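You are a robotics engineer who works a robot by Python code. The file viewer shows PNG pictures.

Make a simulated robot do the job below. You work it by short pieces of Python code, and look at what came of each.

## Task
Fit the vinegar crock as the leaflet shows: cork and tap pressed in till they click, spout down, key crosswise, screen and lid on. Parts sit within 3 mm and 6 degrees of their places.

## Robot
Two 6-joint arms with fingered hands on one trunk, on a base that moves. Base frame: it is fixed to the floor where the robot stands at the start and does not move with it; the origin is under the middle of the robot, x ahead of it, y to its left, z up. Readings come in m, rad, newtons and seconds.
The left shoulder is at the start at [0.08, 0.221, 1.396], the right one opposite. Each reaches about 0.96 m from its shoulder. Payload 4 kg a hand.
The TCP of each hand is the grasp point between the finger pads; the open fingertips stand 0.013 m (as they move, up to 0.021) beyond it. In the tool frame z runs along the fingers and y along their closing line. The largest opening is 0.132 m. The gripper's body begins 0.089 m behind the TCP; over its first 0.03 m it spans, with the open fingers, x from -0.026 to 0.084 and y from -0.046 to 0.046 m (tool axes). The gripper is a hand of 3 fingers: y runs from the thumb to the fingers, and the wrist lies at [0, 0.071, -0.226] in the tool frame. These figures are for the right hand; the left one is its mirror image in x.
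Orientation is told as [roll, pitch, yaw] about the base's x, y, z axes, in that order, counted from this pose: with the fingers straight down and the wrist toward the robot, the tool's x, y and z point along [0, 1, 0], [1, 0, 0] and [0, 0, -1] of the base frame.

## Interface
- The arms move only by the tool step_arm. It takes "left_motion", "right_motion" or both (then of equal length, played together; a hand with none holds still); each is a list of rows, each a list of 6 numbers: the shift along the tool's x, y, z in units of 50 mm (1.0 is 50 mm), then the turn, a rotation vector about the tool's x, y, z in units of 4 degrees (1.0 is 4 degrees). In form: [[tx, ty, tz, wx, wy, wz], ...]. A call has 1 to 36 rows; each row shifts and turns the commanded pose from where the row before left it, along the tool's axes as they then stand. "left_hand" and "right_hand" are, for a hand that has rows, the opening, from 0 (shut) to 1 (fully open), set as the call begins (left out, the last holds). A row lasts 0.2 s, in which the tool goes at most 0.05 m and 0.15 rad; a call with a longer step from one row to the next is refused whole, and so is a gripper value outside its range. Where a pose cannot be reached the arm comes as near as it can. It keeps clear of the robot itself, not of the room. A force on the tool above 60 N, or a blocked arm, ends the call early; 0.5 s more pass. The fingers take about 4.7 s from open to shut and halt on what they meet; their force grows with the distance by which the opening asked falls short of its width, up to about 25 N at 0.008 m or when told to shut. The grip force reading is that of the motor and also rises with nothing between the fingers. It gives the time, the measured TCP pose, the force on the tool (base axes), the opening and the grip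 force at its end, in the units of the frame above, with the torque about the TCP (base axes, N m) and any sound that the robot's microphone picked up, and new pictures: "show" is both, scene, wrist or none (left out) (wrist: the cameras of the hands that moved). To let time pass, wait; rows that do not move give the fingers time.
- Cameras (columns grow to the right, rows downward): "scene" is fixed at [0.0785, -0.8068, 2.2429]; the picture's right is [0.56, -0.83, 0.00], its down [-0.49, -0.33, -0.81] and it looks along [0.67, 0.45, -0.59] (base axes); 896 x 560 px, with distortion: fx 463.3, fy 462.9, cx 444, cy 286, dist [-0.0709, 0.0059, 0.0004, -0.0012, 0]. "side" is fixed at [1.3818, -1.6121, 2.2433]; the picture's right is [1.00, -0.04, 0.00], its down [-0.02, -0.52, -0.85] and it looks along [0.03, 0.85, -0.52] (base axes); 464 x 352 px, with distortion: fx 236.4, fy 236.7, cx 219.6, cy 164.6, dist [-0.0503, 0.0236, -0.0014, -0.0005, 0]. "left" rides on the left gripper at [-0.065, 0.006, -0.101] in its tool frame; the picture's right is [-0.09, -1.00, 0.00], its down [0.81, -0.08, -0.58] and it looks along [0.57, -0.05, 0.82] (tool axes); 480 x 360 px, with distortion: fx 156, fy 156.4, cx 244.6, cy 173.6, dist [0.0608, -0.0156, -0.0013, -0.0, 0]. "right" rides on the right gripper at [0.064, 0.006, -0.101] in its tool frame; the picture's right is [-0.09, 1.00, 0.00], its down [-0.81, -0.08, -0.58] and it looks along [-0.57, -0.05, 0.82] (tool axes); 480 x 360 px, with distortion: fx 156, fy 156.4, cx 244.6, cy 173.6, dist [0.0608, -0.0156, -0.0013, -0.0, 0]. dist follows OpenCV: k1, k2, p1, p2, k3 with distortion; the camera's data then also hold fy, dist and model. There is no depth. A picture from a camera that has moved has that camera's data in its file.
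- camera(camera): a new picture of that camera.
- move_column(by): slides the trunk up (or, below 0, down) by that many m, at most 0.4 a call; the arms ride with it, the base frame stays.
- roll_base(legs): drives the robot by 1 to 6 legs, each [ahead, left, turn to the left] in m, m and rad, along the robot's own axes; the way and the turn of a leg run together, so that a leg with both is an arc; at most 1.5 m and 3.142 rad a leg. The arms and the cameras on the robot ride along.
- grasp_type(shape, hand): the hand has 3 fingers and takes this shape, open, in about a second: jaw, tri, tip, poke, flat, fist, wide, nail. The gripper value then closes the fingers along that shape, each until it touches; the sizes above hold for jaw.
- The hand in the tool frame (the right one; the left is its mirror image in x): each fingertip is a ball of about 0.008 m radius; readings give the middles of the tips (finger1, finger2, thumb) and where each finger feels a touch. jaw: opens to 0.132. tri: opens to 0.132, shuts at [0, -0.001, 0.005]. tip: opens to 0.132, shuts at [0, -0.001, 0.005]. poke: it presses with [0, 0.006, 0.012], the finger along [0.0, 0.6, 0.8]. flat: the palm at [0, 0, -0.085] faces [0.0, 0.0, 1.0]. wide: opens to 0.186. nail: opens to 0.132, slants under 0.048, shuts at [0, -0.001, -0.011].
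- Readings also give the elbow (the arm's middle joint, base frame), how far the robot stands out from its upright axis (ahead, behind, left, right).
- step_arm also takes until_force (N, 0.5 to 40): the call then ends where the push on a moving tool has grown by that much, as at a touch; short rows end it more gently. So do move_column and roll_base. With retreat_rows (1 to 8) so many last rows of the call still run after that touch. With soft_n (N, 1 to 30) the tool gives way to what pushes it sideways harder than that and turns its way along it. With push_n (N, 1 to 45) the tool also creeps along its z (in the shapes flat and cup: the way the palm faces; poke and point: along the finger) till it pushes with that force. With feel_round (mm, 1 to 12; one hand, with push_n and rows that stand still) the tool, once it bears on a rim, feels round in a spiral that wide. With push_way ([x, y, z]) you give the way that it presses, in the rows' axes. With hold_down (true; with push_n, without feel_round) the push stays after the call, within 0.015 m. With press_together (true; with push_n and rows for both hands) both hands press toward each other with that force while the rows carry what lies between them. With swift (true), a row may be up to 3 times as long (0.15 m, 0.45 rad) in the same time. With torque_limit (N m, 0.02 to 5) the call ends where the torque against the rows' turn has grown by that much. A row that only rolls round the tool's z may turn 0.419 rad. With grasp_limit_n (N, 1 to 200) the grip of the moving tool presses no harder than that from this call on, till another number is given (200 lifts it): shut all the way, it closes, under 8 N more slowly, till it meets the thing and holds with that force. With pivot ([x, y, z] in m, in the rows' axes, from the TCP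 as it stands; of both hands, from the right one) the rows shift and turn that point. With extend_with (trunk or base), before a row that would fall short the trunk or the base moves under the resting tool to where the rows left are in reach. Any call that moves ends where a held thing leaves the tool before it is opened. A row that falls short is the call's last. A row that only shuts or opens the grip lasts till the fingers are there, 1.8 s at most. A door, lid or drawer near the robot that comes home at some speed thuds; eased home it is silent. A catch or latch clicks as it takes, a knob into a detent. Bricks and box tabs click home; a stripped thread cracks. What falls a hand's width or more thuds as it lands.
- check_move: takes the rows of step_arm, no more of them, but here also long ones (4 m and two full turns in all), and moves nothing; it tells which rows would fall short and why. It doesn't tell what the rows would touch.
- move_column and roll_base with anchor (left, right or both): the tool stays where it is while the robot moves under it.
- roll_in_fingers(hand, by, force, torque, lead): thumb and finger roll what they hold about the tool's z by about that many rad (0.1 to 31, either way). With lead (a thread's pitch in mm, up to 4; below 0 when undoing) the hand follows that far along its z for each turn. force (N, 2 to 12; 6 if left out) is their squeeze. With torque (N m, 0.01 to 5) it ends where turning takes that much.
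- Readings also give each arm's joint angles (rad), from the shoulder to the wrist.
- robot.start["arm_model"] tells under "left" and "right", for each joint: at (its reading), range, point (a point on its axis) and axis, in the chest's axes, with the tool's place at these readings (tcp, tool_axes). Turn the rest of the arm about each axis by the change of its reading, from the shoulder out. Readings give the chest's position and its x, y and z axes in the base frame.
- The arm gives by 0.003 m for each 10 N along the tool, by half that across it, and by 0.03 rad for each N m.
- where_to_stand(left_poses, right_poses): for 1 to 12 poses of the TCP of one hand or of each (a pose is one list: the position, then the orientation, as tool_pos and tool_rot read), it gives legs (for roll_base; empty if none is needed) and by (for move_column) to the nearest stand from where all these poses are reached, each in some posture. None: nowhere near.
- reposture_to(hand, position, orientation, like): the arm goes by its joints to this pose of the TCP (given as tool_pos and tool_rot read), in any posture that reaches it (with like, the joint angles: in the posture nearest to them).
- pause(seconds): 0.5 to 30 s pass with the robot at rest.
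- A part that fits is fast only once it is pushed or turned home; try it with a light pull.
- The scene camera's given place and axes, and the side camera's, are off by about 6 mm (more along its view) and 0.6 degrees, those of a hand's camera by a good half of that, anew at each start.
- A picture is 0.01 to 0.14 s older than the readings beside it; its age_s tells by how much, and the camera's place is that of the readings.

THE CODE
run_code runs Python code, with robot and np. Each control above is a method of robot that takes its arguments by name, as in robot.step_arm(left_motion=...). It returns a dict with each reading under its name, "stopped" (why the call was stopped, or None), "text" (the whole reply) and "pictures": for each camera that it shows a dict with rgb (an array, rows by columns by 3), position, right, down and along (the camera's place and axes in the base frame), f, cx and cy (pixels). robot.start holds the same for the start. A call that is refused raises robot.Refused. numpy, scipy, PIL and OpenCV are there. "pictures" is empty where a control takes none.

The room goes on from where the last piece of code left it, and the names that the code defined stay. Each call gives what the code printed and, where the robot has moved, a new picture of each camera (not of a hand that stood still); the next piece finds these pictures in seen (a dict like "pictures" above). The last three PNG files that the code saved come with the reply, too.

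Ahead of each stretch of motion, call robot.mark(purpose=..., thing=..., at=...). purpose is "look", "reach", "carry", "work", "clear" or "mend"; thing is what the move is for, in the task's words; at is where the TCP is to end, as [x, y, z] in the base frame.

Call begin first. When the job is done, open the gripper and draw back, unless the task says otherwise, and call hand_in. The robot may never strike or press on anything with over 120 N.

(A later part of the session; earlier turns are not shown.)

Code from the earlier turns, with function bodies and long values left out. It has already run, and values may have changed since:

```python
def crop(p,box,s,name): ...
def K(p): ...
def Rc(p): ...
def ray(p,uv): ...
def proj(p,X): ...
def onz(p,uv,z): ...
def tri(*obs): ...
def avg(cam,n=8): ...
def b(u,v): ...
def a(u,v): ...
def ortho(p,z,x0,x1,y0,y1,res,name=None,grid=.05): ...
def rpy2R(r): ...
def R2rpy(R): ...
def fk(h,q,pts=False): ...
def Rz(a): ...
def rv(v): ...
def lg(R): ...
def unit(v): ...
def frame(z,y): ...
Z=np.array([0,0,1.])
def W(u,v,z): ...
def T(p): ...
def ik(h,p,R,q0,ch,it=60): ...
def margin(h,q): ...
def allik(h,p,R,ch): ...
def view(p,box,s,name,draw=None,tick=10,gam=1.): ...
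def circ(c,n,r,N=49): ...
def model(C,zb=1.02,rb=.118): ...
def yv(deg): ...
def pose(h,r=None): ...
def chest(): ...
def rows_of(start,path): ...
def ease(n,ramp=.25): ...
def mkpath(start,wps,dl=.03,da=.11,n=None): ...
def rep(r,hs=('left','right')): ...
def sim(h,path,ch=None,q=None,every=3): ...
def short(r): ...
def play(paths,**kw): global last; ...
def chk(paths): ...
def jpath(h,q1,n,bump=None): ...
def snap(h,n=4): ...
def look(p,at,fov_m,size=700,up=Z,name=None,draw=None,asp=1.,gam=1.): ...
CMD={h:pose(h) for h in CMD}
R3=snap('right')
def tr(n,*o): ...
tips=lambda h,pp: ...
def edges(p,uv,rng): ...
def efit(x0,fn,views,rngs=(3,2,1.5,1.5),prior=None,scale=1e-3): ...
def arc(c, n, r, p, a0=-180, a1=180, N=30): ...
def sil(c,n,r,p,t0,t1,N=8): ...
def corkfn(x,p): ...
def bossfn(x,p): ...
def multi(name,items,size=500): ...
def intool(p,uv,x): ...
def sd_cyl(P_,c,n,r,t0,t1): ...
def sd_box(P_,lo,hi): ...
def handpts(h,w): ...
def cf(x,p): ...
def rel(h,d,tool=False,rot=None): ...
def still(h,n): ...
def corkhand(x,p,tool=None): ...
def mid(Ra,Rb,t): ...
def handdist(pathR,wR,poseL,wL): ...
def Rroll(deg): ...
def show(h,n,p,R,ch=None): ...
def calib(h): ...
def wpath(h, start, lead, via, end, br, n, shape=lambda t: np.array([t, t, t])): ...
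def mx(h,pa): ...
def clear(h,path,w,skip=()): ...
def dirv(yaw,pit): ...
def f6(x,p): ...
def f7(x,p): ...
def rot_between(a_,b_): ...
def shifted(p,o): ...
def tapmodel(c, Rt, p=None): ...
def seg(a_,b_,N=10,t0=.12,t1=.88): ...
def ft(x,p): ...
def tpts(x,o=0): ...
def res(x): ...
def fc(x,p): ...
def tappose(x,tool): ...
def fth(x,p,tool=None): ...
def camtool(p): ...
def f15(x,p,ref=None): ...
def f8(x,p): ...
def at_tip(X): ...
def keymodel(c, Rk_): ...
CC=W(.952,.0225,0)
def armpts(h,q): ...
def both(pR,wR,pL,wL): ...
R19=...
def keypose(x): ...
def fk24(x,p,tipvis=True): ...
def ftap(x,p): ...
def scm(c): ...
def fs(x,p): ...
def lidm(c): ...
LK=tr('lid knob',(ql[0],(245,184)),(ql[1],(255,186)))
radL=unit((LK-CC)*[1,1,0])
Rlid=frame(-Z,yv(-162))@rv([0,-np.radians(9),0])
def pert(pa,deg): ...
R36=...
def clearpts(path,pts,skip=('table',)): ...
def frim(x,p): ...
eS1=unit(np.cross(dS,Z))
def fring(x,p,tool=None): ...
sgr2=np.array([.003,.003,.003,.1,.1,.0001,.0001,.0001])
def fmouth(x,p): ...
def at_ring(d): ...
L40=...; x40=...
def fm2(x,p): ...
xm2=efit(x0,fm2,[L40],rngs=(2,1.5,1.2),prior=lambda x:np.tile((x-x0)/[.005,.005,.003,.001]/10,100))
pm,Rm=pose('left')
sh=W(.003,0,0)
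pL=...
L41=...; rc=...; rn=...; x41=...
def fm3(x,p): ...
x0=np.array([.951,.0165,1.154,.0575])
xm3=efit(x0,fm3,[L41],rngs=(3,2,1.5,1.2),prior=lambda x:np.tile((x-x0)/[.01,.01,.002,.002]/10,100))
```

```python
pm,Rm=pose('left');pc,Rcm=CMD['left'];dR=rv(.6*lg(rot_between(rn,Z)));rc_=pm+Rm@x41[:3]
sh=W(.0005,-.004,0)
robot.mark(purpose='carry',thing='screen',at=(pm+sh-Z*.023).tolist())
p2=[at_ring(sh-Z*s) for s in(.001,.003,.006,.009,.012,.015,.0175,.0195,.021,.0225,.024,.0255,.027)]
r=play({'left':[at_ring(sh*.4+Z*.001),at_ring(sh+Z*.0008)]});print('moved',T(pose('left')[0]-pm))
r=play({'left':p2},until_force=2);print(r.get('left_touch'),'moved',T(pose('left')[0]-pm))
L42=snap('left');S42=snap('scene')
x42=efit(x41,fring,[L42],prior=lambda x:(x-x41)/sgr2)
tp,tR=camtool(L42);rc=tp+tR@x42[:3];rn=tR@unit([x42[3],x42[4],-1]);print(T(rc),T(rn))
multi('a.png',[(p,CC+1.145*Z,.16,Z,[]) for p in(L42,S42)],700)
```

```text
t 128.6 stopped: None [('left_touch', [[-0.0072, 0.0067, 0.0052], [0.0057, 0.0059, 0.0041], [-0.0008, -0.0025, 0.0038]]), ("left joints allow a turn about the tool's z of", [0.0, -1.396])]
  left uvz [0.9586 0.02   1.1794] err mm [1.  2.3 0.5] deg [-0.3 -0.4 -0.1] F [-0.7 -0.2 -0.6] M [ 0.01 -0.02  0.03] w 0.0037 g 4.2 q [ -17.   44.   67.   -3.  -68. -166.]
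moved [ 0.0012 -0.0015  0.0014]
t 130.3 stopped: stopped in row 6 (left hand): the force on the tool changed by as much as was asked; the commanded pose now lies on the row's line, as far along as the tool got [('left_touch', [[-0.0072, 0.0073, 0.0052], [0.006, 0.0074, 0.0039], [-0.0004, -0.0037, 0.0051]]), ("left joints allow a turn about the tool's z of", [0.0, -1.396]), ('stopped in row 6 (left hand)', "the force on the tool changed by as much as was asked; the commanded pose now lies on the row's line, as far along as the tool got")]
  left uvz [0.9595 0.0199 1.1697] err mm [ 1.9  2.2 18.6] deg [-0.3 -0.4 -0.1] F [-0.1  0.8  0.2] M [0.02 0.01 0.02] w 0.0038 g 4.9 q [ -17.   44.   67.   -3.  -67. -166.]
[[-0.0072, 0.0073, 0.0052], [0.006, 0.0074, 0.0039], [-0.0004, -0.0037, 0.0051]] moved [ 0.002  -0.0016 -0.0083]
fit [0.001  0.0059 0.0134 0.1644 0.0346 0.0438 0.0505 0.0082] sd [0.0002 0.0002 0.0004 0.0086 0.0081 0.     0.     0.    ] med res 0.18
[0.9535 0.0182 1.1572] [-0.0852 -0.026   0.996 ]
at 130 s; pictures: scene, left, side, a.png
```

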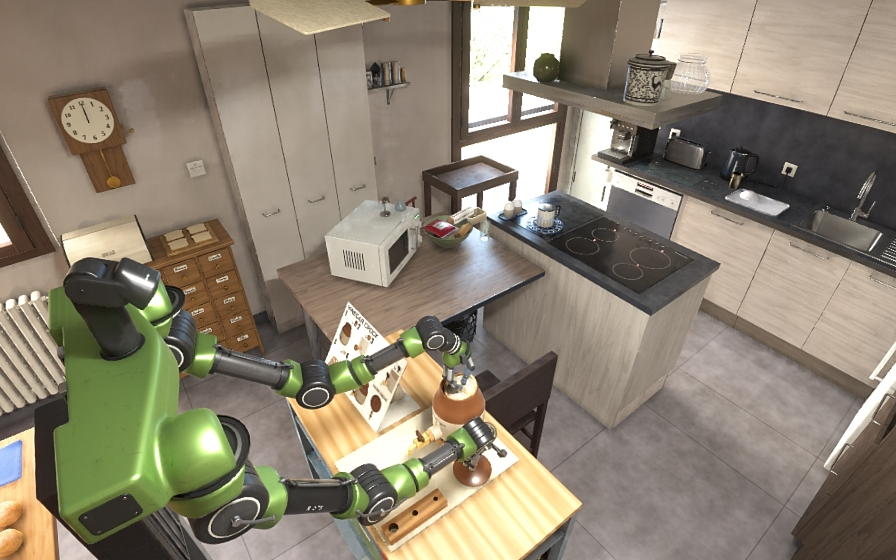

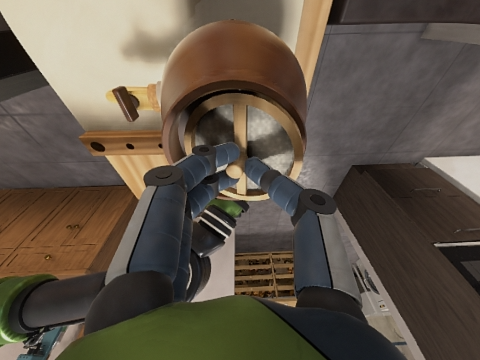

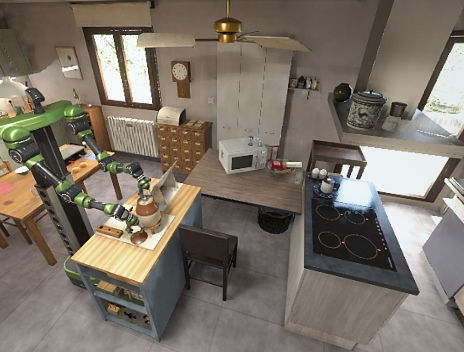

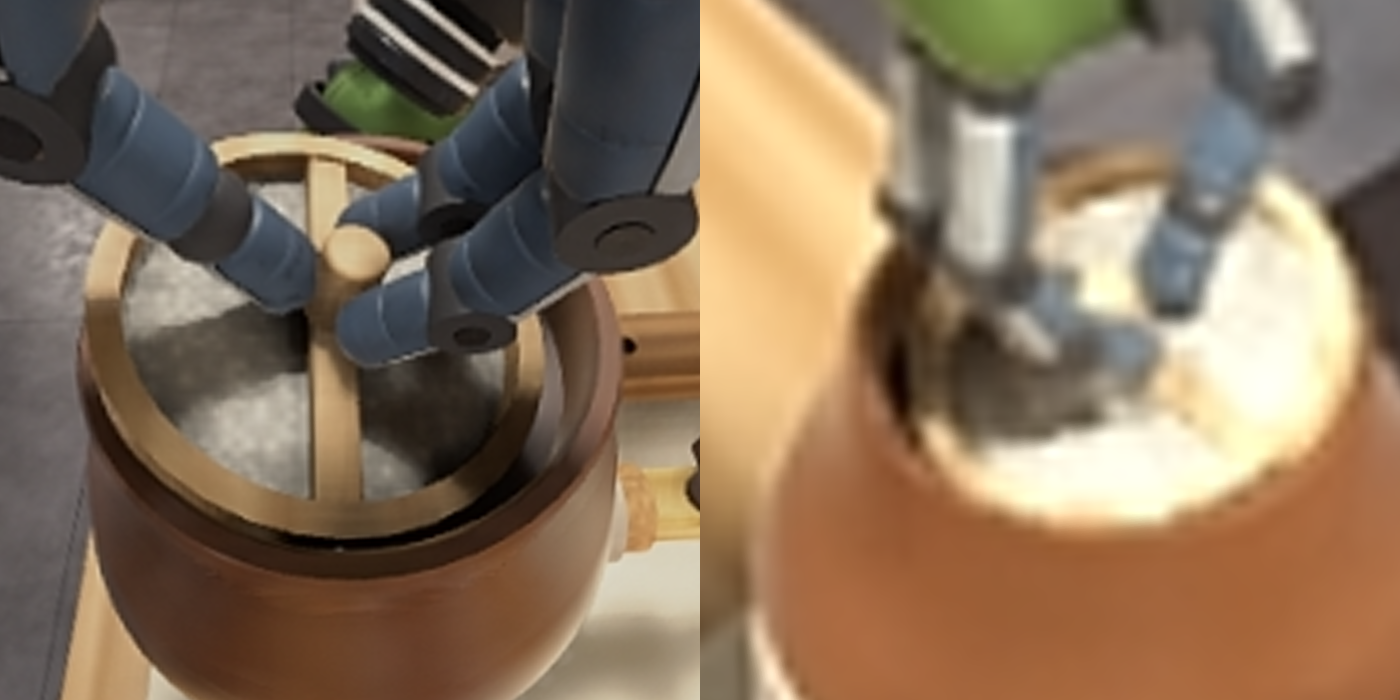

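```python
def fring2(x,p,tool=None):
    tp,tR=tool or camtool(p);c=tp+tR@x[:3];n=tR@unit([x[3],x[4],-1]);a_=unit(np.cross(tR[:,1],n));a_*=np.sign(a_@(p['position']-c));b_=np.cross(n,a_)
    A=lambda cc,r,a0,a1,N:cc+r*(np.outer(np.cos(np.radians(np.linspace(a0,a1,N))),a_)+np.outer(np.sin(np.radians(np.linspace(a0,a1,N))),b_))
    return [A(c,.0438,-105,90,40),A(c,.0505,60,100,10),A(c,.0505,-115,-75,10),A(c,.0505,160,205,10),A(c-.0082*n,.0505,-55,20,16),A(c+.0175*n,.0068,70,260,12)]
best=None
for ty in(.1,.17,.24,.3):
    x0=np.array([.001,.003,.0145,.15,ty]);xx=efit(x0,fring2,[L42],rngs=(4,3,2,1.5,1.2))
x42=xx
tp,tR=camtool(L42);rc=tp+tR@x42[:3];rn=tR@unit([x42[3],x42[4],-1]);print(T(rc),T(rn))
x0=xm3.copy();xm4=efit(x0,lambda x,p:[arc(W(*x[:3]),Z,x[3],p,-80,105,70),arc(W(*x[:3]),Z,x[3],p,158,172,6)],[L42],rngs=(3,2,1.5,1.2),prior=lambda x:np.tile((x-x0)/[.01,.01,.002,.0005]/10,100))
multi('a.png',[(L42,CC+1.155*Z,.15,Z,fring2(x42,L42)+[circ(W(*xm4[:3]),Z,xm4[3]),circ(W(*xm4[:3]),Z,.0525)])],900)
print('ring - mouth',T(rc)-xm4[:3])
```

```text
fit [0.0019 0.0043 0.0146 0.0829 0.2304] sd [0.0001 0.0001 0.0002 0.0046 0.005 ] med res 0.13
fit [0.0019 0.0043 0.0146 0.0822 0.2302] sd [0.0001 0.0001 0.0002 0.0047 0.005 ] med res 0.13
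fit [0.0019 0.0043 0.0146 0.0823 0.2302] sd [0.0001 0.0001 0.0002 0.0048 0.005 ] med res 0.13
fit [0.0015 0.004  0.0151 0.1772 0.237 ] sd [0.0001 0.0001 0.0002 0.0057 0.0065] med res 0.2
[0.9553 0.0173 1.1557] [-0.277  -0.0169  0.9607]
fit [0.952  0.0167 1.1548 0.0581] sd [0.0001 0.0003 0.0004 0.0002] med res 0.01
ring - mouth [0.0033 0.0005 0.0009]
at 130 s; pictures: a.png
```

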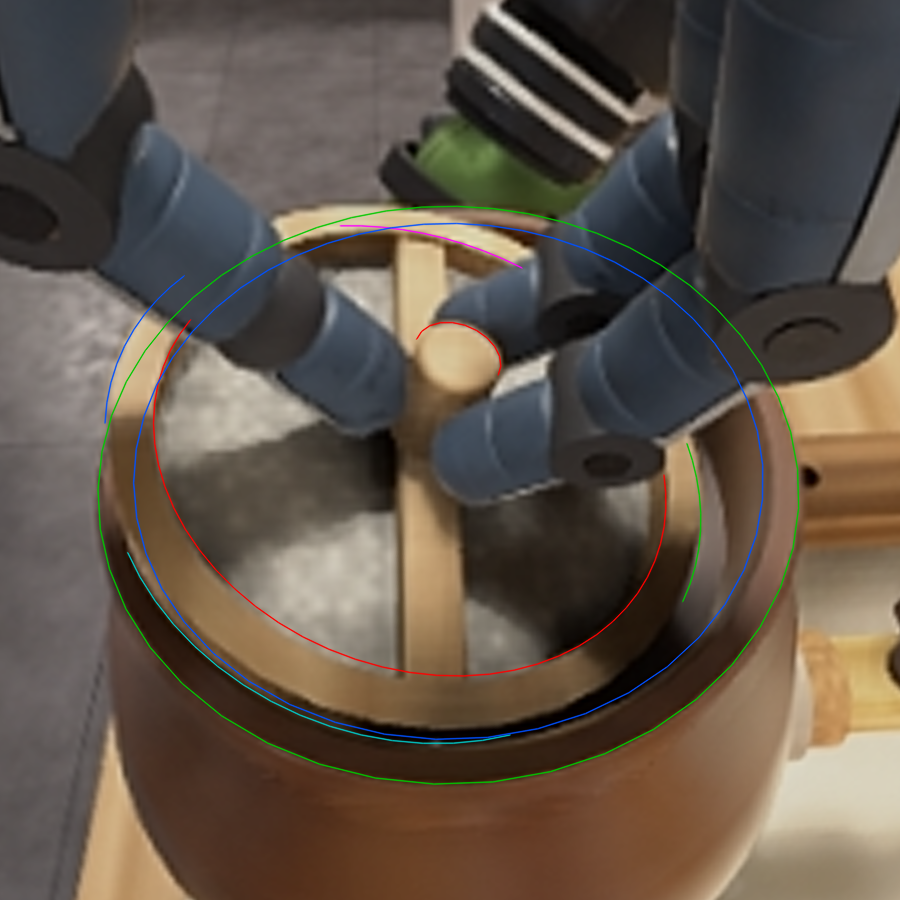

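```python
x42=efit([.001,.003,.0145,.15,.2],fring2,[L42],rngs=(4,3,2,1.5,1.2))
tp,tR=camtool(L42);rc=tp+tR@x42[:3];rn=tR@unit([x42[3],x42[4],-1]);print(T(rc)-xm4[:3],T(rn))
pm,Rm=pose('left');pc,Rcm=CMD['left'];rc_=pm+Rm@x42[:3];full=lg(rot_between(rn,Z))
def at_ring2(d,f): D=rv(f*full);return (rc_+d+D@(pm-rc_)+(pc-pm),D@Rcm)
sh=W(-.0042,.0003,0)
pL=[at_ring2(sh*.5+Z*.0005,0),at_ring2(sh+Z*.0005,0),at_ring2(sh,.15),at_ring2(sh-Z*.001,.35),at_ring2(sh-Z*.002,.5)]
sim('left',pL,every=9)
def state():
    global Lc,Sc,xr_,rc,rn,xm4
    Lc=snap('left');Sc=snap('scene');c_=[]
    for ty in(0,.1,.2):
        for tx in(.05,.13):
            import io,contextlib
            with contextlib.redirect_stdout(io.StringIO()): xx=efit([.0015,.0045,.015,tx,ty],fring2,[Lc],rngs=(4,3,2,1.5,1.2))
            sc=0
            for L in fring2(xx,Lc):
                uv=proj(Lc,L);e=edges(Lc,uv,1.2);sc+=(e[2]*np.exp(-np.linalg.norm(uv-e[0],axis=1)**2/.3)).sum()
            c_.append((sc,xx))
    xr_=max(c_,key=lambda t:t[0])[1]
    tp,tR=camtool(Lc);rc=tp+tR@xr_[:3];rn=tR@unit([xr_[3],xr_[4],-1])
    x0=xm4.copy();xm4=efit(x0,lambda x,p:[arc(W(*x[:3]),Z,x[3],p,-95,100,70),arc(W(*x[:3]),Z,x[3],p,160,195,10)],[Lc],rngs=(3,2,1.5,1.2),prior=lambda x:np.tile((x-x0)/[.01,.01,.003,.0002]/10,100))
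    print('in hand',xr_,'ring - mouth',T(rc)-xm4[:3],'normal',T(rn))
    multi('a.png',[(Lc,CC+1.15*Z,.15,Z,fring2(xr_,Lc)+[circ(W(*xm4[:3]),Z,xm4[3])]),(Sc,CC+1.145*Z+.01*eS1,.15,Z,[])],700)
if chk({'left':pL}):
    robot.mark(purpose='mend',thing='screen',at=(pm+sh-Z*.014).tolist())
    r=play({'left':pL});print(r.get('left_touch'),'moved',T(pose('left')[0]-pm));state()
```

```text
fit [0.0019 0.0043 0.0146 0.0826 0.2304] sd [0.0001 0.0001 0.0002 0.0047 0.005 ] med res 0.14
[0.003  0.0003 0.0014] [-0.2641  0.0728  0.9618]
0 [0.957 0.02  1.17 ] wrist [0.88  0.057 1.39 ] elbow [0.56 0.16 1.31] [ -17.   44.   66.   -3.  -67. -166.] 0.0000
4 [0.957 0.02  1.167] wrist [0.91  0.049 1.397] elbow [0.59 0.15 1.34] [ -17.   51.   55.   -2.  -70. -166.] 0.0000
margin 6.1 max step 4.7
check: every row is in reach
t 131.8 stopped: None [('left_touch', [[-0.0074, 0.0066, 0.0054], [0.0064, 0.0063, 0.0041], [-0.0013, -0.0046, 0.0042]]), ("left joints allow a turn about the tool's z of", [0.0, -1.047])]
  left uvz [0.9569 0.0182 1.1666] err mm [-0.3 -1.4 -0.5] deg [-0.1  0.2  0.2] F [0.7 1.1 0. ] M [-0.07  0.01  0.03] w 0.0035 g 5.3 q [ -17.   50.   56.   -2.  -71. -166.]
[[-0.0074, 0.0066, 0.0054], [0.0064, 0.0063, 0.0041], [-0.0013, -0.0046, 0.0042]] moved [-0.0026 -0.0016 -0.0031]
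fit [0.9514 0.0173 1.1531 0.0581] sd [0.0001 0.0001 0.0003 0.0001] med res 0.01
in hand [0.0021 0.0042 0.0149 0.0523 0.1423] ring - mouth [-0.0005 -0.0007 -0.0019] normal [-0.0425  0.0588  0.9974]
at 132 s; pictures: scene, left, side, a.png
```

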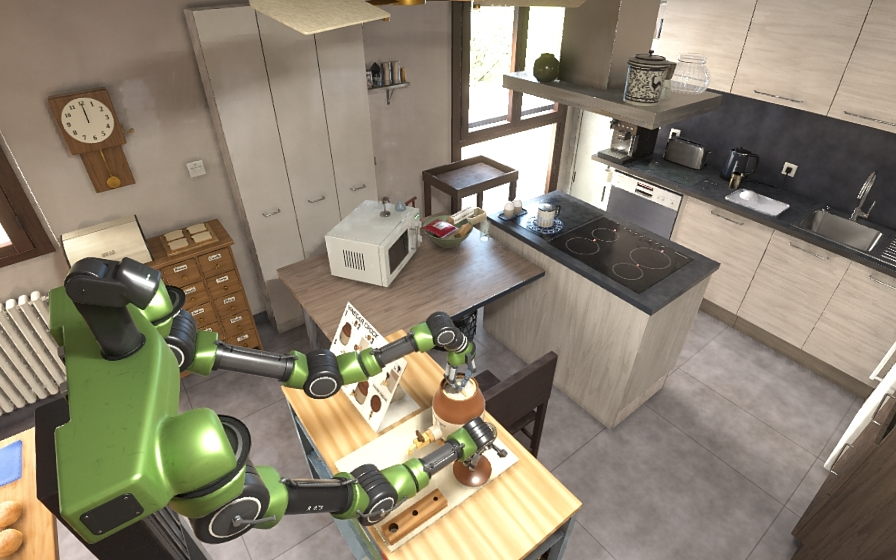

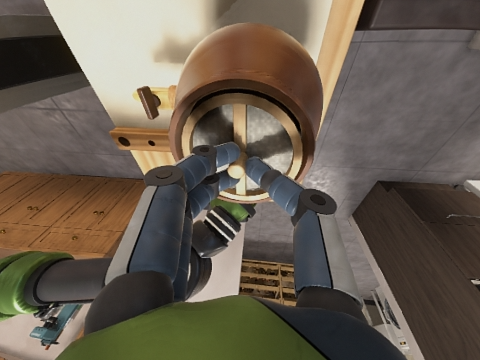

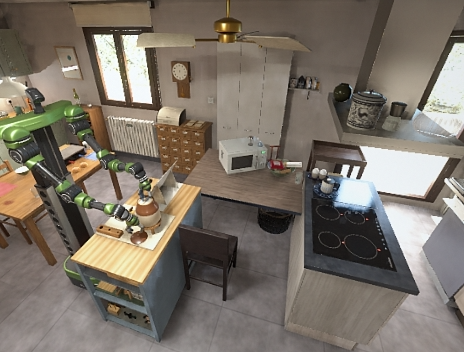

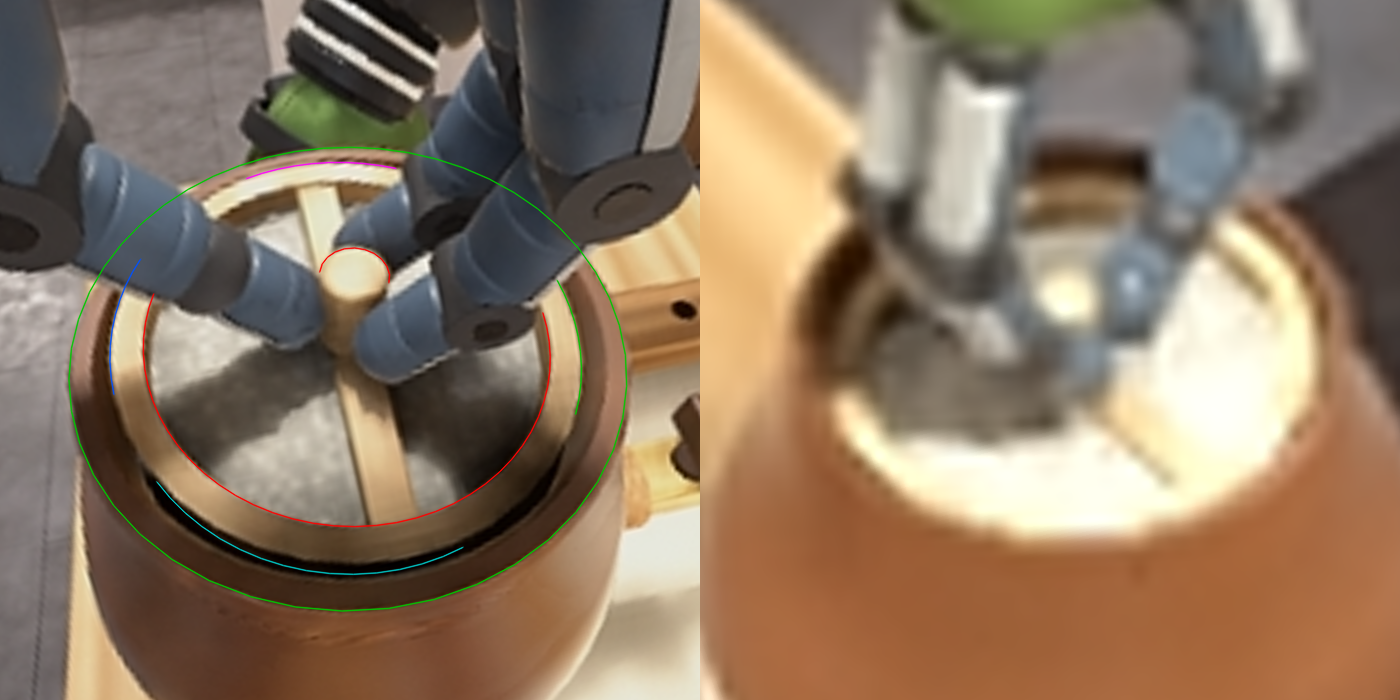

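```python
pm,Rm=pose('left');pc,Rcm=CMD['left'];rc_=pm+Rm@xr_[:3];full=lg(rot_between(rn,Z))
sh=W(.0003,.0012,0)
pL=[at_ring2(sh*min(1,s/.002)-Z*s,min(.7,s/.008)) for s in(.001,.003,.005,.007,.009,.0105,.012,.0135,.015,.0165,.018)]
sim('left',pL,every=19)
if chk({'left':pL}):
    robot.mark(purpose='carry',thing='screen',at=(pm+sh-Z*.012).tolist())
    r=play({'left':pL},until_force=2.5);print(r.get('left_touch'),'moved',T(pose('left')[0]-pm));state()
```

```text
0 [0.957 0.02  1.166] wrist [0.911 0.047 1.396] elbow [0.59 0.15 1.34] [ -17.   51.   55.   -2.  -70. -166.] 0.0001
10 [0.958 0.02  1.149] wrist [0.917 0.04  1.381] elbow [0.59 0.15 1.35] [ -18.   52.   49.   -4.  -68. -166.] 0.0000
margin 6.1 max step 1.9
check: every row is in reach
t 134.1 stopped: stopped in row 9 (left hand): the force on the tool changed by as much as was asked; the commanded pose now lies on the row's line, as far along as the tool got [('left_touch', [[-0.007, 0.0059, 0.0058], [0.0055, 0.006, 0.0039], [-0.0017, -0.0038, 0.0058]]), ("left joints allow a turn about the tool's z of", [0.0, -0.873]), ('stopped in row 9 (left hand)', "the force on the tool changed by as much as was asked; the commanded pose now lies on the row's line, as far along as the tool got")]
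  left uvz [0.9576 0.0192 1.1564] err mm [-0.3 -1.   7.3] deg [-0.   0.2  0.1] F [-0.5 -0.3  0.9] M [0.02 0.01 0.  ] w 0.0041 g 4.7 q [ -18.   52.   51.   -4.  -70. -165.]
[[-0.007, 0.0059, 0.0058], [0.0055, 0.006, 0.0039], [-0.0017, -0.0038, 0.0058]] moved [ 0.0007  0.001  -0.0102]
fit [0.9526 0.017  1.153  0.0581] sd [0.0001 0.0001 0.0002 0.0001] med res 0.0
in hand [0.0021 0.0042 0.0145 0.0672 0.1182] ring - mouth [-0.0014  0.0001 -0.0121] normal [0.0086 0.0001 1.    ]
at 134 s; pictures: scene, left, side, a.png
```

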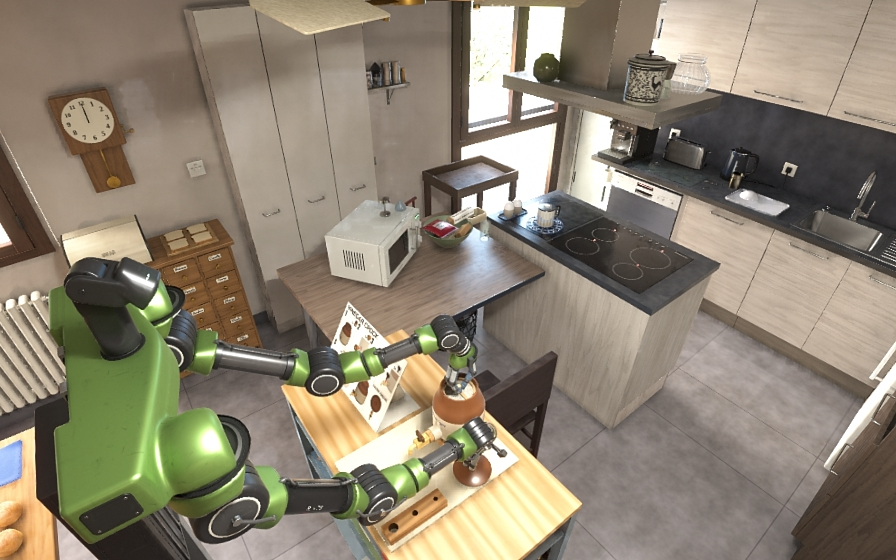

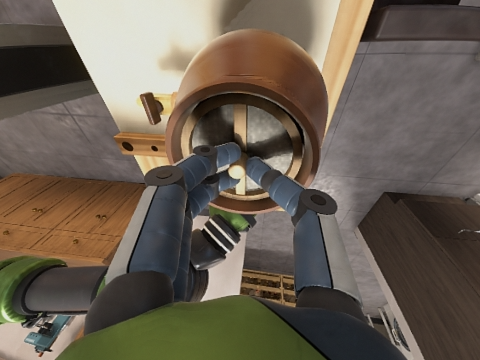

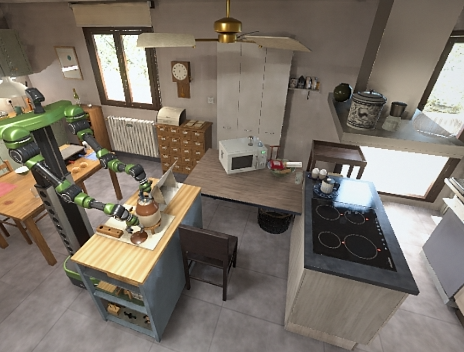

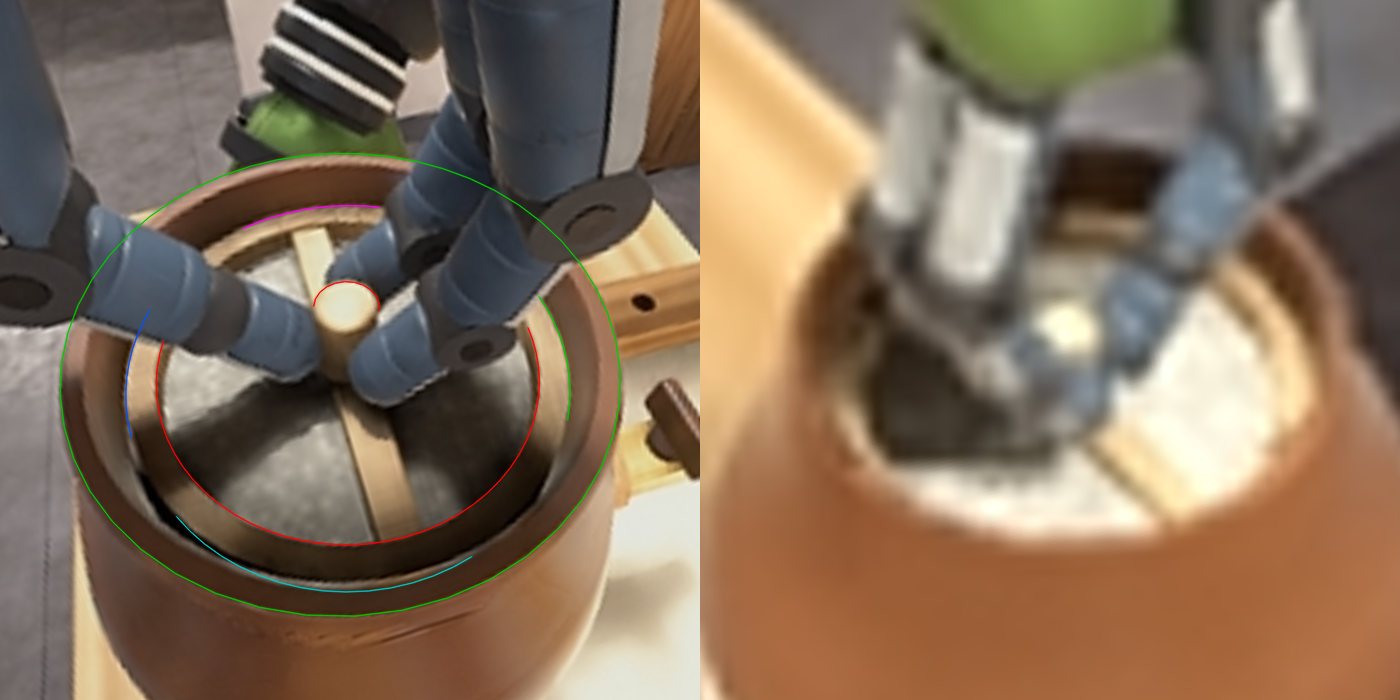

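```python
def fbar(x,p):
    d=yv(x[0]);e=np.cross(Z,d);c=rc+x[1]*e-.001*Z
    return [seg(c+.012*d+k*x[2]*e,c+.042*d+k*x[2]*e,14) for k in(1,-1)]+[seg(c-.028*d+k*x[2]*e,c-.042*d+k*x[2]*e,6) for k in(1,-1)]
xbar=efit([90,0,.004],fbar,[Lc]);multi('a.png',[(Lc,CC+1.15*Z,.15,Z,fbar(xbar,Lc))],500)
MOUTH=W(*xm4[:3])
el=np.radians(22)
Lback=(W(.80,.11,1.225),frame(yv(-30)*np.cos(el)-Z*np.sin(el),yv(-120)));Rl=CMD['left'][1];pc=CMD['left'][0]
pL=mkpath(CMD['left'],[(pc+Z*.03,Rl),(W(.90,.06,1.22),mid(Rl,Lback[1],.3)),Lback],n=18)
sim('left',pL,every=3);clear('left',pL,.024);chk({'left':pL})
def flid(x,p):
    c=W(*x[:3])
    if p is R36: return [arc(c-x[4]*Z,Z,x[3],p,-110,100,40),arc(c-x[4]*Z,Z,x[3],p,140,215,12),arc(c-x[6]*Z,Z,x[5],p,-40,40,8)]
    return [arc(c-x[4]*Z,Z,x[3],p,-70,20,30),arc(c-x[6]*Z,Z,x[5],p,-60,0,8)]
x0=np.r_[T(LK),.061,.036,.0145,.012]
xl=efit(x0,flid,[R36,R3],prior=lambda x:(x-x0)/[.005,.005,.002,.002,.002,.001,.002])
multi('b.png',[(p,LK-.02*Z,.15,Z,flid(xl,p)+[circ(W(*xl[:3]),Z,.0125)]) for p in(R36,R3,R19)],480)
```

```text
fit [89.0096 -0.0001  0.0044] sd [0.1517 0.0001 0.0001] med res 0.19
0 [0.958 0.019 1.166] wrist [0.917 0.039 1.398] elbow [0.59 0.15 1.36] [ -18.   53.   51.   -4.  -71. -166.] 0.0001
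3 [0.946 0.028 1.204] wrist [0.887 0.066 1.43 ] elbow [0.57 0.16 1.32] [ -16.   47.   68.   -3.  -77. -159.] 0.0000
6 [0.897 0.062 1.22 ] wrist [0.795 0.128 1.424] elbow [0.51 0.2  1.25] [ -13.   31.   96.   -3.  -79. -146.] 0.0000
9 [0.862 0.082 1.223] wrist [0.717 0.159 1.393] elbow [0.43 0.22 1.21] [ -11.   18.  112.   -6.  -72. -129.] 0.0000
12 [0.83  0.099 1.224] wrist [0.646 0.17  1.355] elbow [0.36 0.23 1.18] [ -12.    5.  122.  -15.  -62. -107.] 0.0000
15 [0.806 0.108 1.225] wrist [0.595 0.159 1.319] elbow [0.3  0.24 1.17] [-15.  -4. 126. -30. -55. -81.] 0.0000
17 [0.8   0.11  1.225] wrist [0.584 0.153 1.309] elbow [0.28 0.25 1.17] [-17.  -7. 126. -36. -54. -73.] 0.0000
margin 6.3 max step 11.3
clear left {'crock': (-11, 0, 30)}
check: every row is in reach
fit [ 0.9222 -0.0947  0.9228  0.0632  0.0362  0.0144  0.0163] sd [0.0001 0.0002 0.0009 0.0001 0.0009 0.0004 0.0014] med res 0.21
at 134 s; pictures: scene, side, a.png, b.png
```

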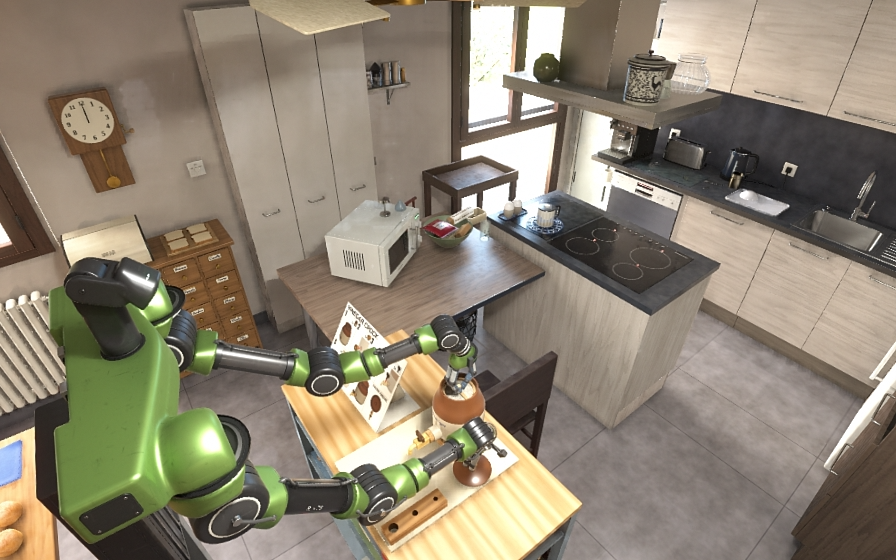

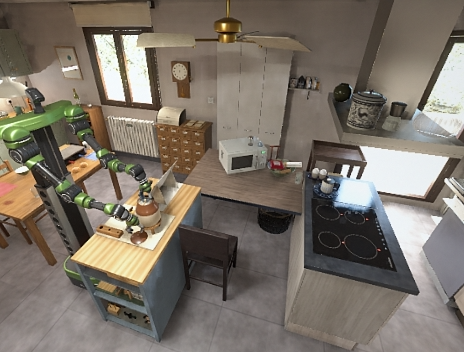

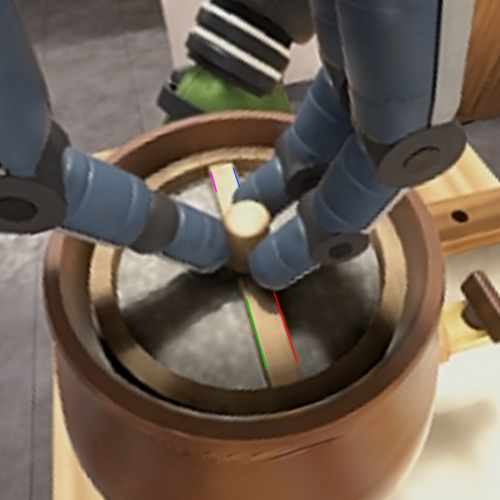

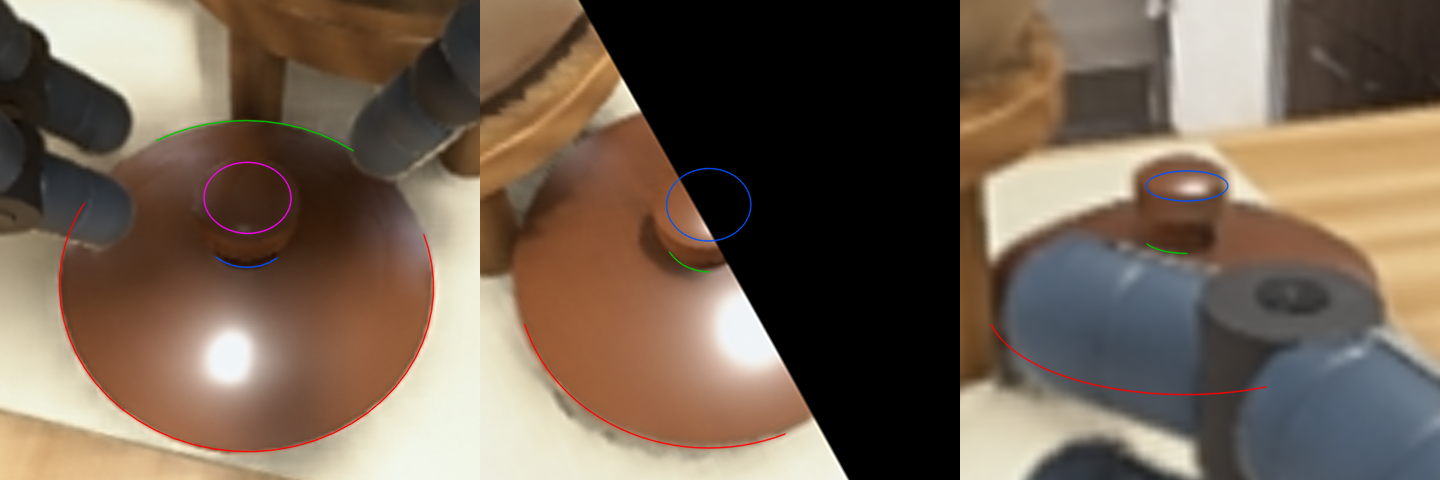

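```python
qa=look(R36,LK-.02*Z,.15,480);qb=look(R19,LK-.02*Z,.15,480)
LK2=tr('lid knob',(qa,(246,196)),(qb,(222,174)))
robot.mark(purpose='clear',thing='screen',at=Lback[0].tolist())
r=play({'left':still('left',1)},left_hand=.026/.132);print(r.get('left_touch'))
if not r.get('left_touch') and r['left_gripper_width']>.02:
    r=play({'left':pL[:3]});L43=snap('left')
    r=play({'left':pL[3:]});L44=snap('left');S44=snap('scene')
    multi('a.png',[(p,MOUTH,.15,Z,[]) for p in(L43,L44,S44)],480)
    LKf=W(.9218,-.0965,.925)
    gL=LKf-Z*.008-Rlid[:,2]*.005-Rlid[:,1]*.001
    err=pose('right')[0]-CMD['right'][0];tg=(gL-.5*err,Rlid)
    pR=mkpath(CMD['right'],[(tg[0]+Z*.018+radL*.002,Rlid),tg],n=6);sim('right',pR,every=9);c1=clear('right',pR,.048)
    if np.linalg.norm(LK2-LKf)<.004 and c1>.008 and chk({'right':pR}):
        robot.mark(purpose='reach',thing='lid',at=gL.tolist())
        r=play({'right':pR});print('off',T(pose('right')[0]-gL),r.get('right_touch'))
        R45=snap('right');q45=look(R45,LKf,.1,700,name='b.png',draw=[circ(LKf,Z,.0145)]+tips('right',R45),gam=.7)
```

```text
lid knob [ 0.9229 -0.0949  0.9253] [1.5 1.5]
t 135.3 stopped: None [('left_mean force', [0.34, 0.37, 0.47]), ('right_mean force', [-0.03, -0.09, -0.27]), ("left joints allow a turn about the tool's z of", [0.0, -0.873])]
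  left uvz [0.9574 0.0188 1.1563] err mm [-0.2 -0.4 -0.1] deg [-0.1  0.  -0.1] F [0.4 0.1 0.1] M [-0.02  0.   -0.03] w 0.0255 g 0.2 q [ -18.   52.   51.   -4.  -70. -165.]
None
t 136.5 stopped: None [("left joints allow a turn about the tool's z of", [0.0, -1.047])]
  left uvz [0.9565 0.0207 1.1931] err mm [ 0.6  0.2 -0.4] deg [-0.2  0.   0. ] F [ 0.  -0.7  0.5] M [-0.03 -0.03 -0.02] w 0.0256 g 0.1 q [ -17.   51.   59.   -4.  -75. -163.]
t 140.1 stopped: None [("left joints allow a turn about the tool's z of", [0.873, -5.061])]
  left uvz [0.799  0.111  1.2235] err mm [-1.   1.  -1.5] deg [ 0.   0.2 -0.3] F [-0.1  0.1 -0.2] M [-0.03  0.01  0.02] w 0.0258 g 0.1 q [-17.  -7. 127. -35. -54. -73.]
0 [ 0.92  -0.106  0.959] wrist [ 0.864 -0.162  1.182] elbow [ 0.53 -0.18  1.27] [ -4.  36.  45.  23. -46. 158.] 0.0000
5 [ 0.921 -0.097  0.921] wrist [ 0.865 -0.152  1.144] elbow [ 0.56 -0.17  1.3 ] [ -5.  41.  29.  28. -35. 152.] 0.0000
margin 14.4 max step 4.4
clear right {'crock': (15, 5, 45), 'stand': (12, 5, 36), 'table': (29, 5, 0), 'legs': (26, 5, 34)}
check: every row is in reach
t 142.3 stopped: None [("right joints allow a turn about the tool's z of", [0.175, -0.175])]
  right uvz [ 0.923  -0.0974  0.9212] err mm [ 1.7 -0.5 -0.1] deg [-0.2  0.1 -0.1] F [0.7 0.5 0.8] M [0.01 0.   0.  ] w 0.0485 g 0.2 q [ -5.  41.  31.  27. -36. 153.]
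off [ 0.     -0.0005 -0.0007] None
at 142 s; pictures: scene, right, left, side, a.png, b.png
```

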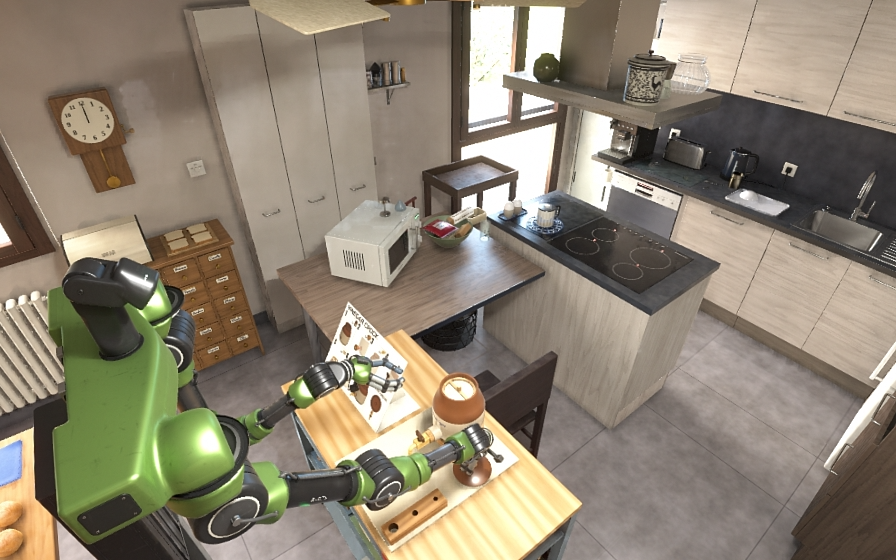

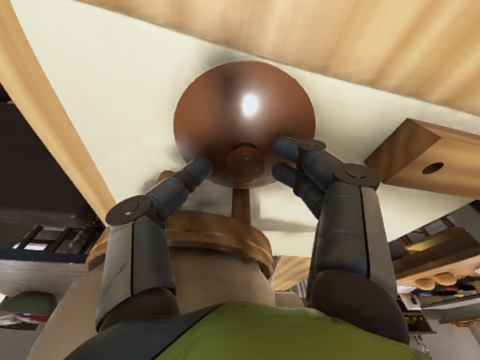

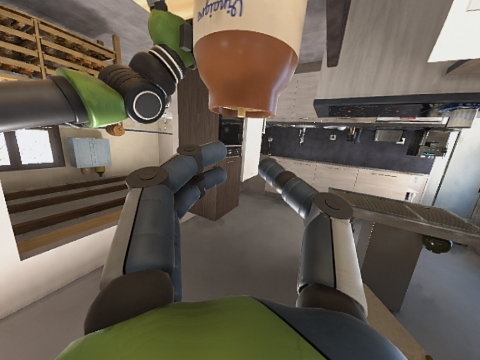

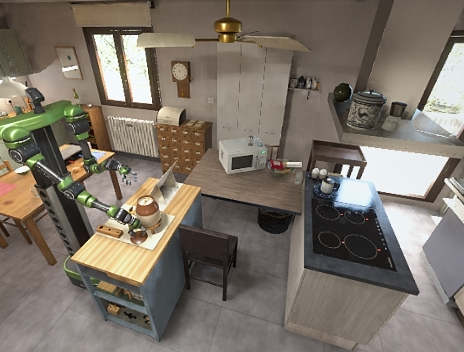

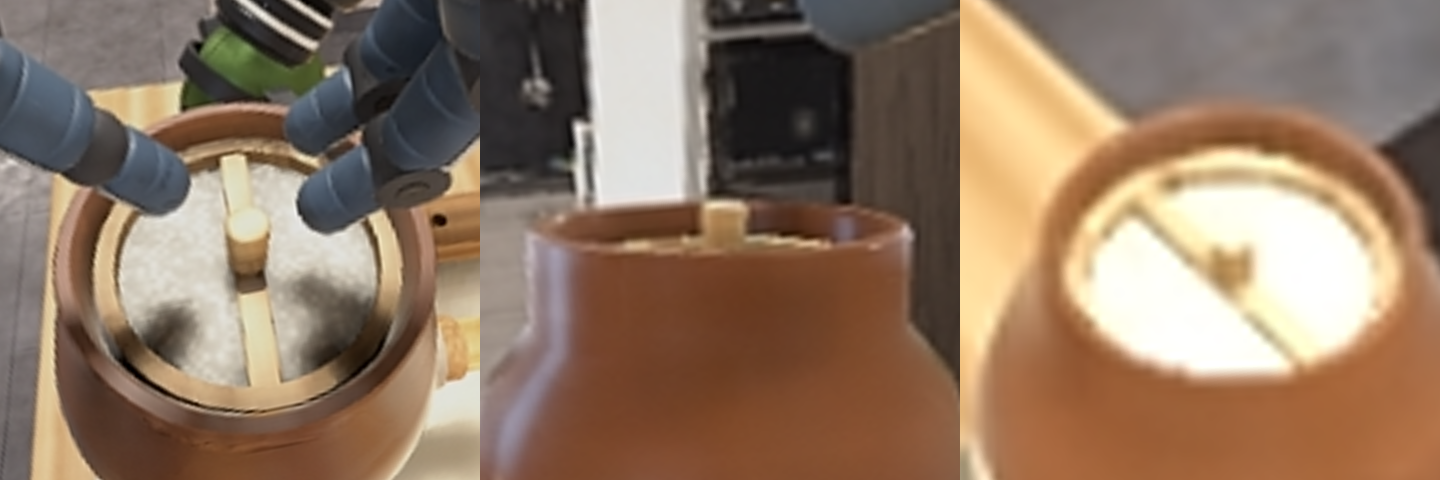

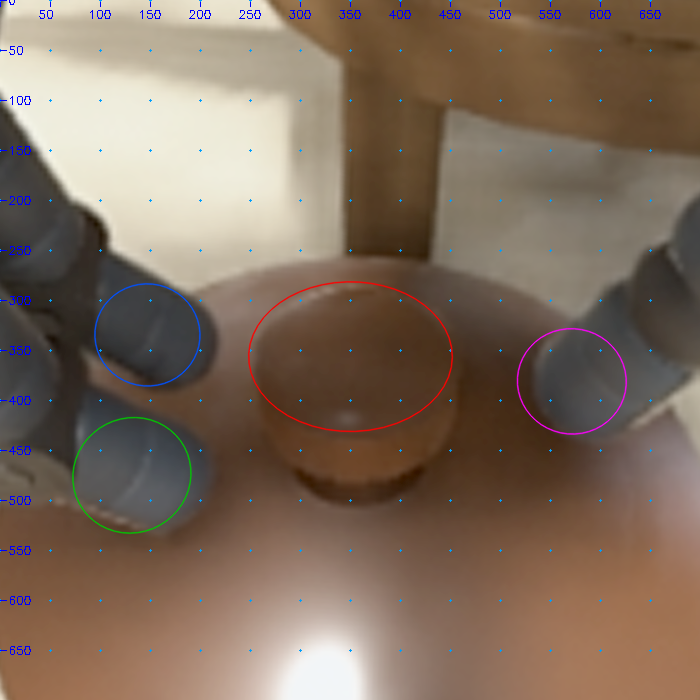

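```python
r=play({'right':still('right',2)},right_hand=0.,grasp_limit_n=12);print(r.get('right_touch'),r['right_fingertips'])
R46=snap('right');look(R46,LKf-.015*Z,.15,700,name='a.png',draw=[circ(LKf,Z,.0145),circ(LKf-.037*Z,Z,.063)],gam=.7)
pm,Rm=pose('right');pc,Rcm=CMD['right']
lid_t=Rm.T@(LKf-Z*.047-pm)
RputL=Rz(np.radians(22))@Rlid
MR=W(.9525,.0215,1.152)
hovQ=(MR+Z*.018-RputL@lid_t,RputL)
pR=mkpath(CMD['right'],[(pc+Z*.01+radL*.005,Rlid),(W(.908,-.142,.965),mid(Rlid,RputL,.1)),(W(.905,-.146,1.10),mid(Rlid,RputL,.5)),(W(.915,-.11,1.205),mid(Rlid,RputL,.85)),(W(.938,-.03,1.228),RputL),hovQ],dl=.024,da=.09)
sim('right',pR,every=4);c1=clear('right',pR,.025);a_=both(pR,.025,[CMD['left']],.026)
lidp=np.vstack([(circ(LKf-Z*z,Z,rr,25)-pm)@Rm for z,rr in((.033,.063),(.039,.063),(.047,.052))])
res_=clearpts(pR,lidp,('table','legs'));mx('right',pR);chk({'right':pR})
```

```text
t 144.0 stopped: None [('left_mean force', [0.17, 0.08, -0.05]), ('right_mean force', [-0.71, 0.08, 0.05]), ('right_touch', [[0.0066, 0.0124, 0.0049], [-0.0091, 0.0139, 0.0053], [-0.0009, -0.014, 0.0032]]), ("right joints allow a turn about the tool's z of", [0.175, -0.175])]
  right uvz [ 0.923  -0.0977  0.9212] err mm [ 1.7 -0.8 -0.1] deg [-0.2  0.1 -0.1] F [-1.3 -0.1 -0.1] M [-0.01  0.02  0.  ] w 0.0248 g 8.5 q [ -5.  41.  31.  27. -36. 153.]
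[[0.0066, 0.0124, 0.0049], [-0.0091, 0.0139, 0.0053], [-0.0009, -0.014, 0.0032]] [[0.012, 0.0186, 0.0052], [-0.0116, 0.0197, 0.0046], [-0.0005, -0.0199, 0.0029]]
0 [ 0.921 -0.099  0.926] wrist [ 0.865 -0.154  1.149] elbow [ 0.55 -0.18  1.29] [ -4.  40.  32.  27. -37. 153.] 0.0000
4 [ 0.908 -0.142  0.965] wrist [ 0.854 -0.2    1.188] elbow [ 0.52 -0.2   1.26] [ -0.  33.  52.  26. -51. 152.] 0.0000
8 [ 0.905 -0.146  1.056] wrist [ 0.858 -0.209  1.278] elbow [ 0.51 -0.2   1.26] [  1.  33.  68.  26. -68. 153.] 0.0000
12 [ 0.907 -0.137  1.154] wrist [ 0.867 -0.205  1.376] elbow [ 0.54 -0.2   1.28] [  0.  37.  76.  27. -82. 154.] 0.0000
16 [ 0.921 -0.088  1.217] wrist [ 0.887 -0.159  1.44 ] elbow [ 0.57 -0.18  1.31] [ -4.  44.  74.  28. -88. 155.] 0.0000
20 [ 0.946 -0.005  1.224] wrist [ 0.914 -0.077  1.447] elbow [ 0.59 -0.14  1.35] [-11.  51.  62.  25. -81. 157.] 0.0000
23 [0.954 0.021 1.213] wrist [ 0.923 -0.052  1.436] elbow [ 0.6  -0.12  1.36] [-13.  53.  57.  24. -77. 157.] 0.0001
margin 14.7 max step 5.2
clear right {'crock': (18, 0, 45), 'stand': (16, 0, 39), 'table': (34, 0, 0), 'legs': (31, 0, 36)}
arms apart 131 row 23 (21, 0)
part clear {'crock': (8, 23), 'stand': (23, 4)}
n 24 max row [0.026 0.028] total rot 21.999999999999993
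check: every row is in reach
at 144 s; pictures: scene, right, side, a.png
```

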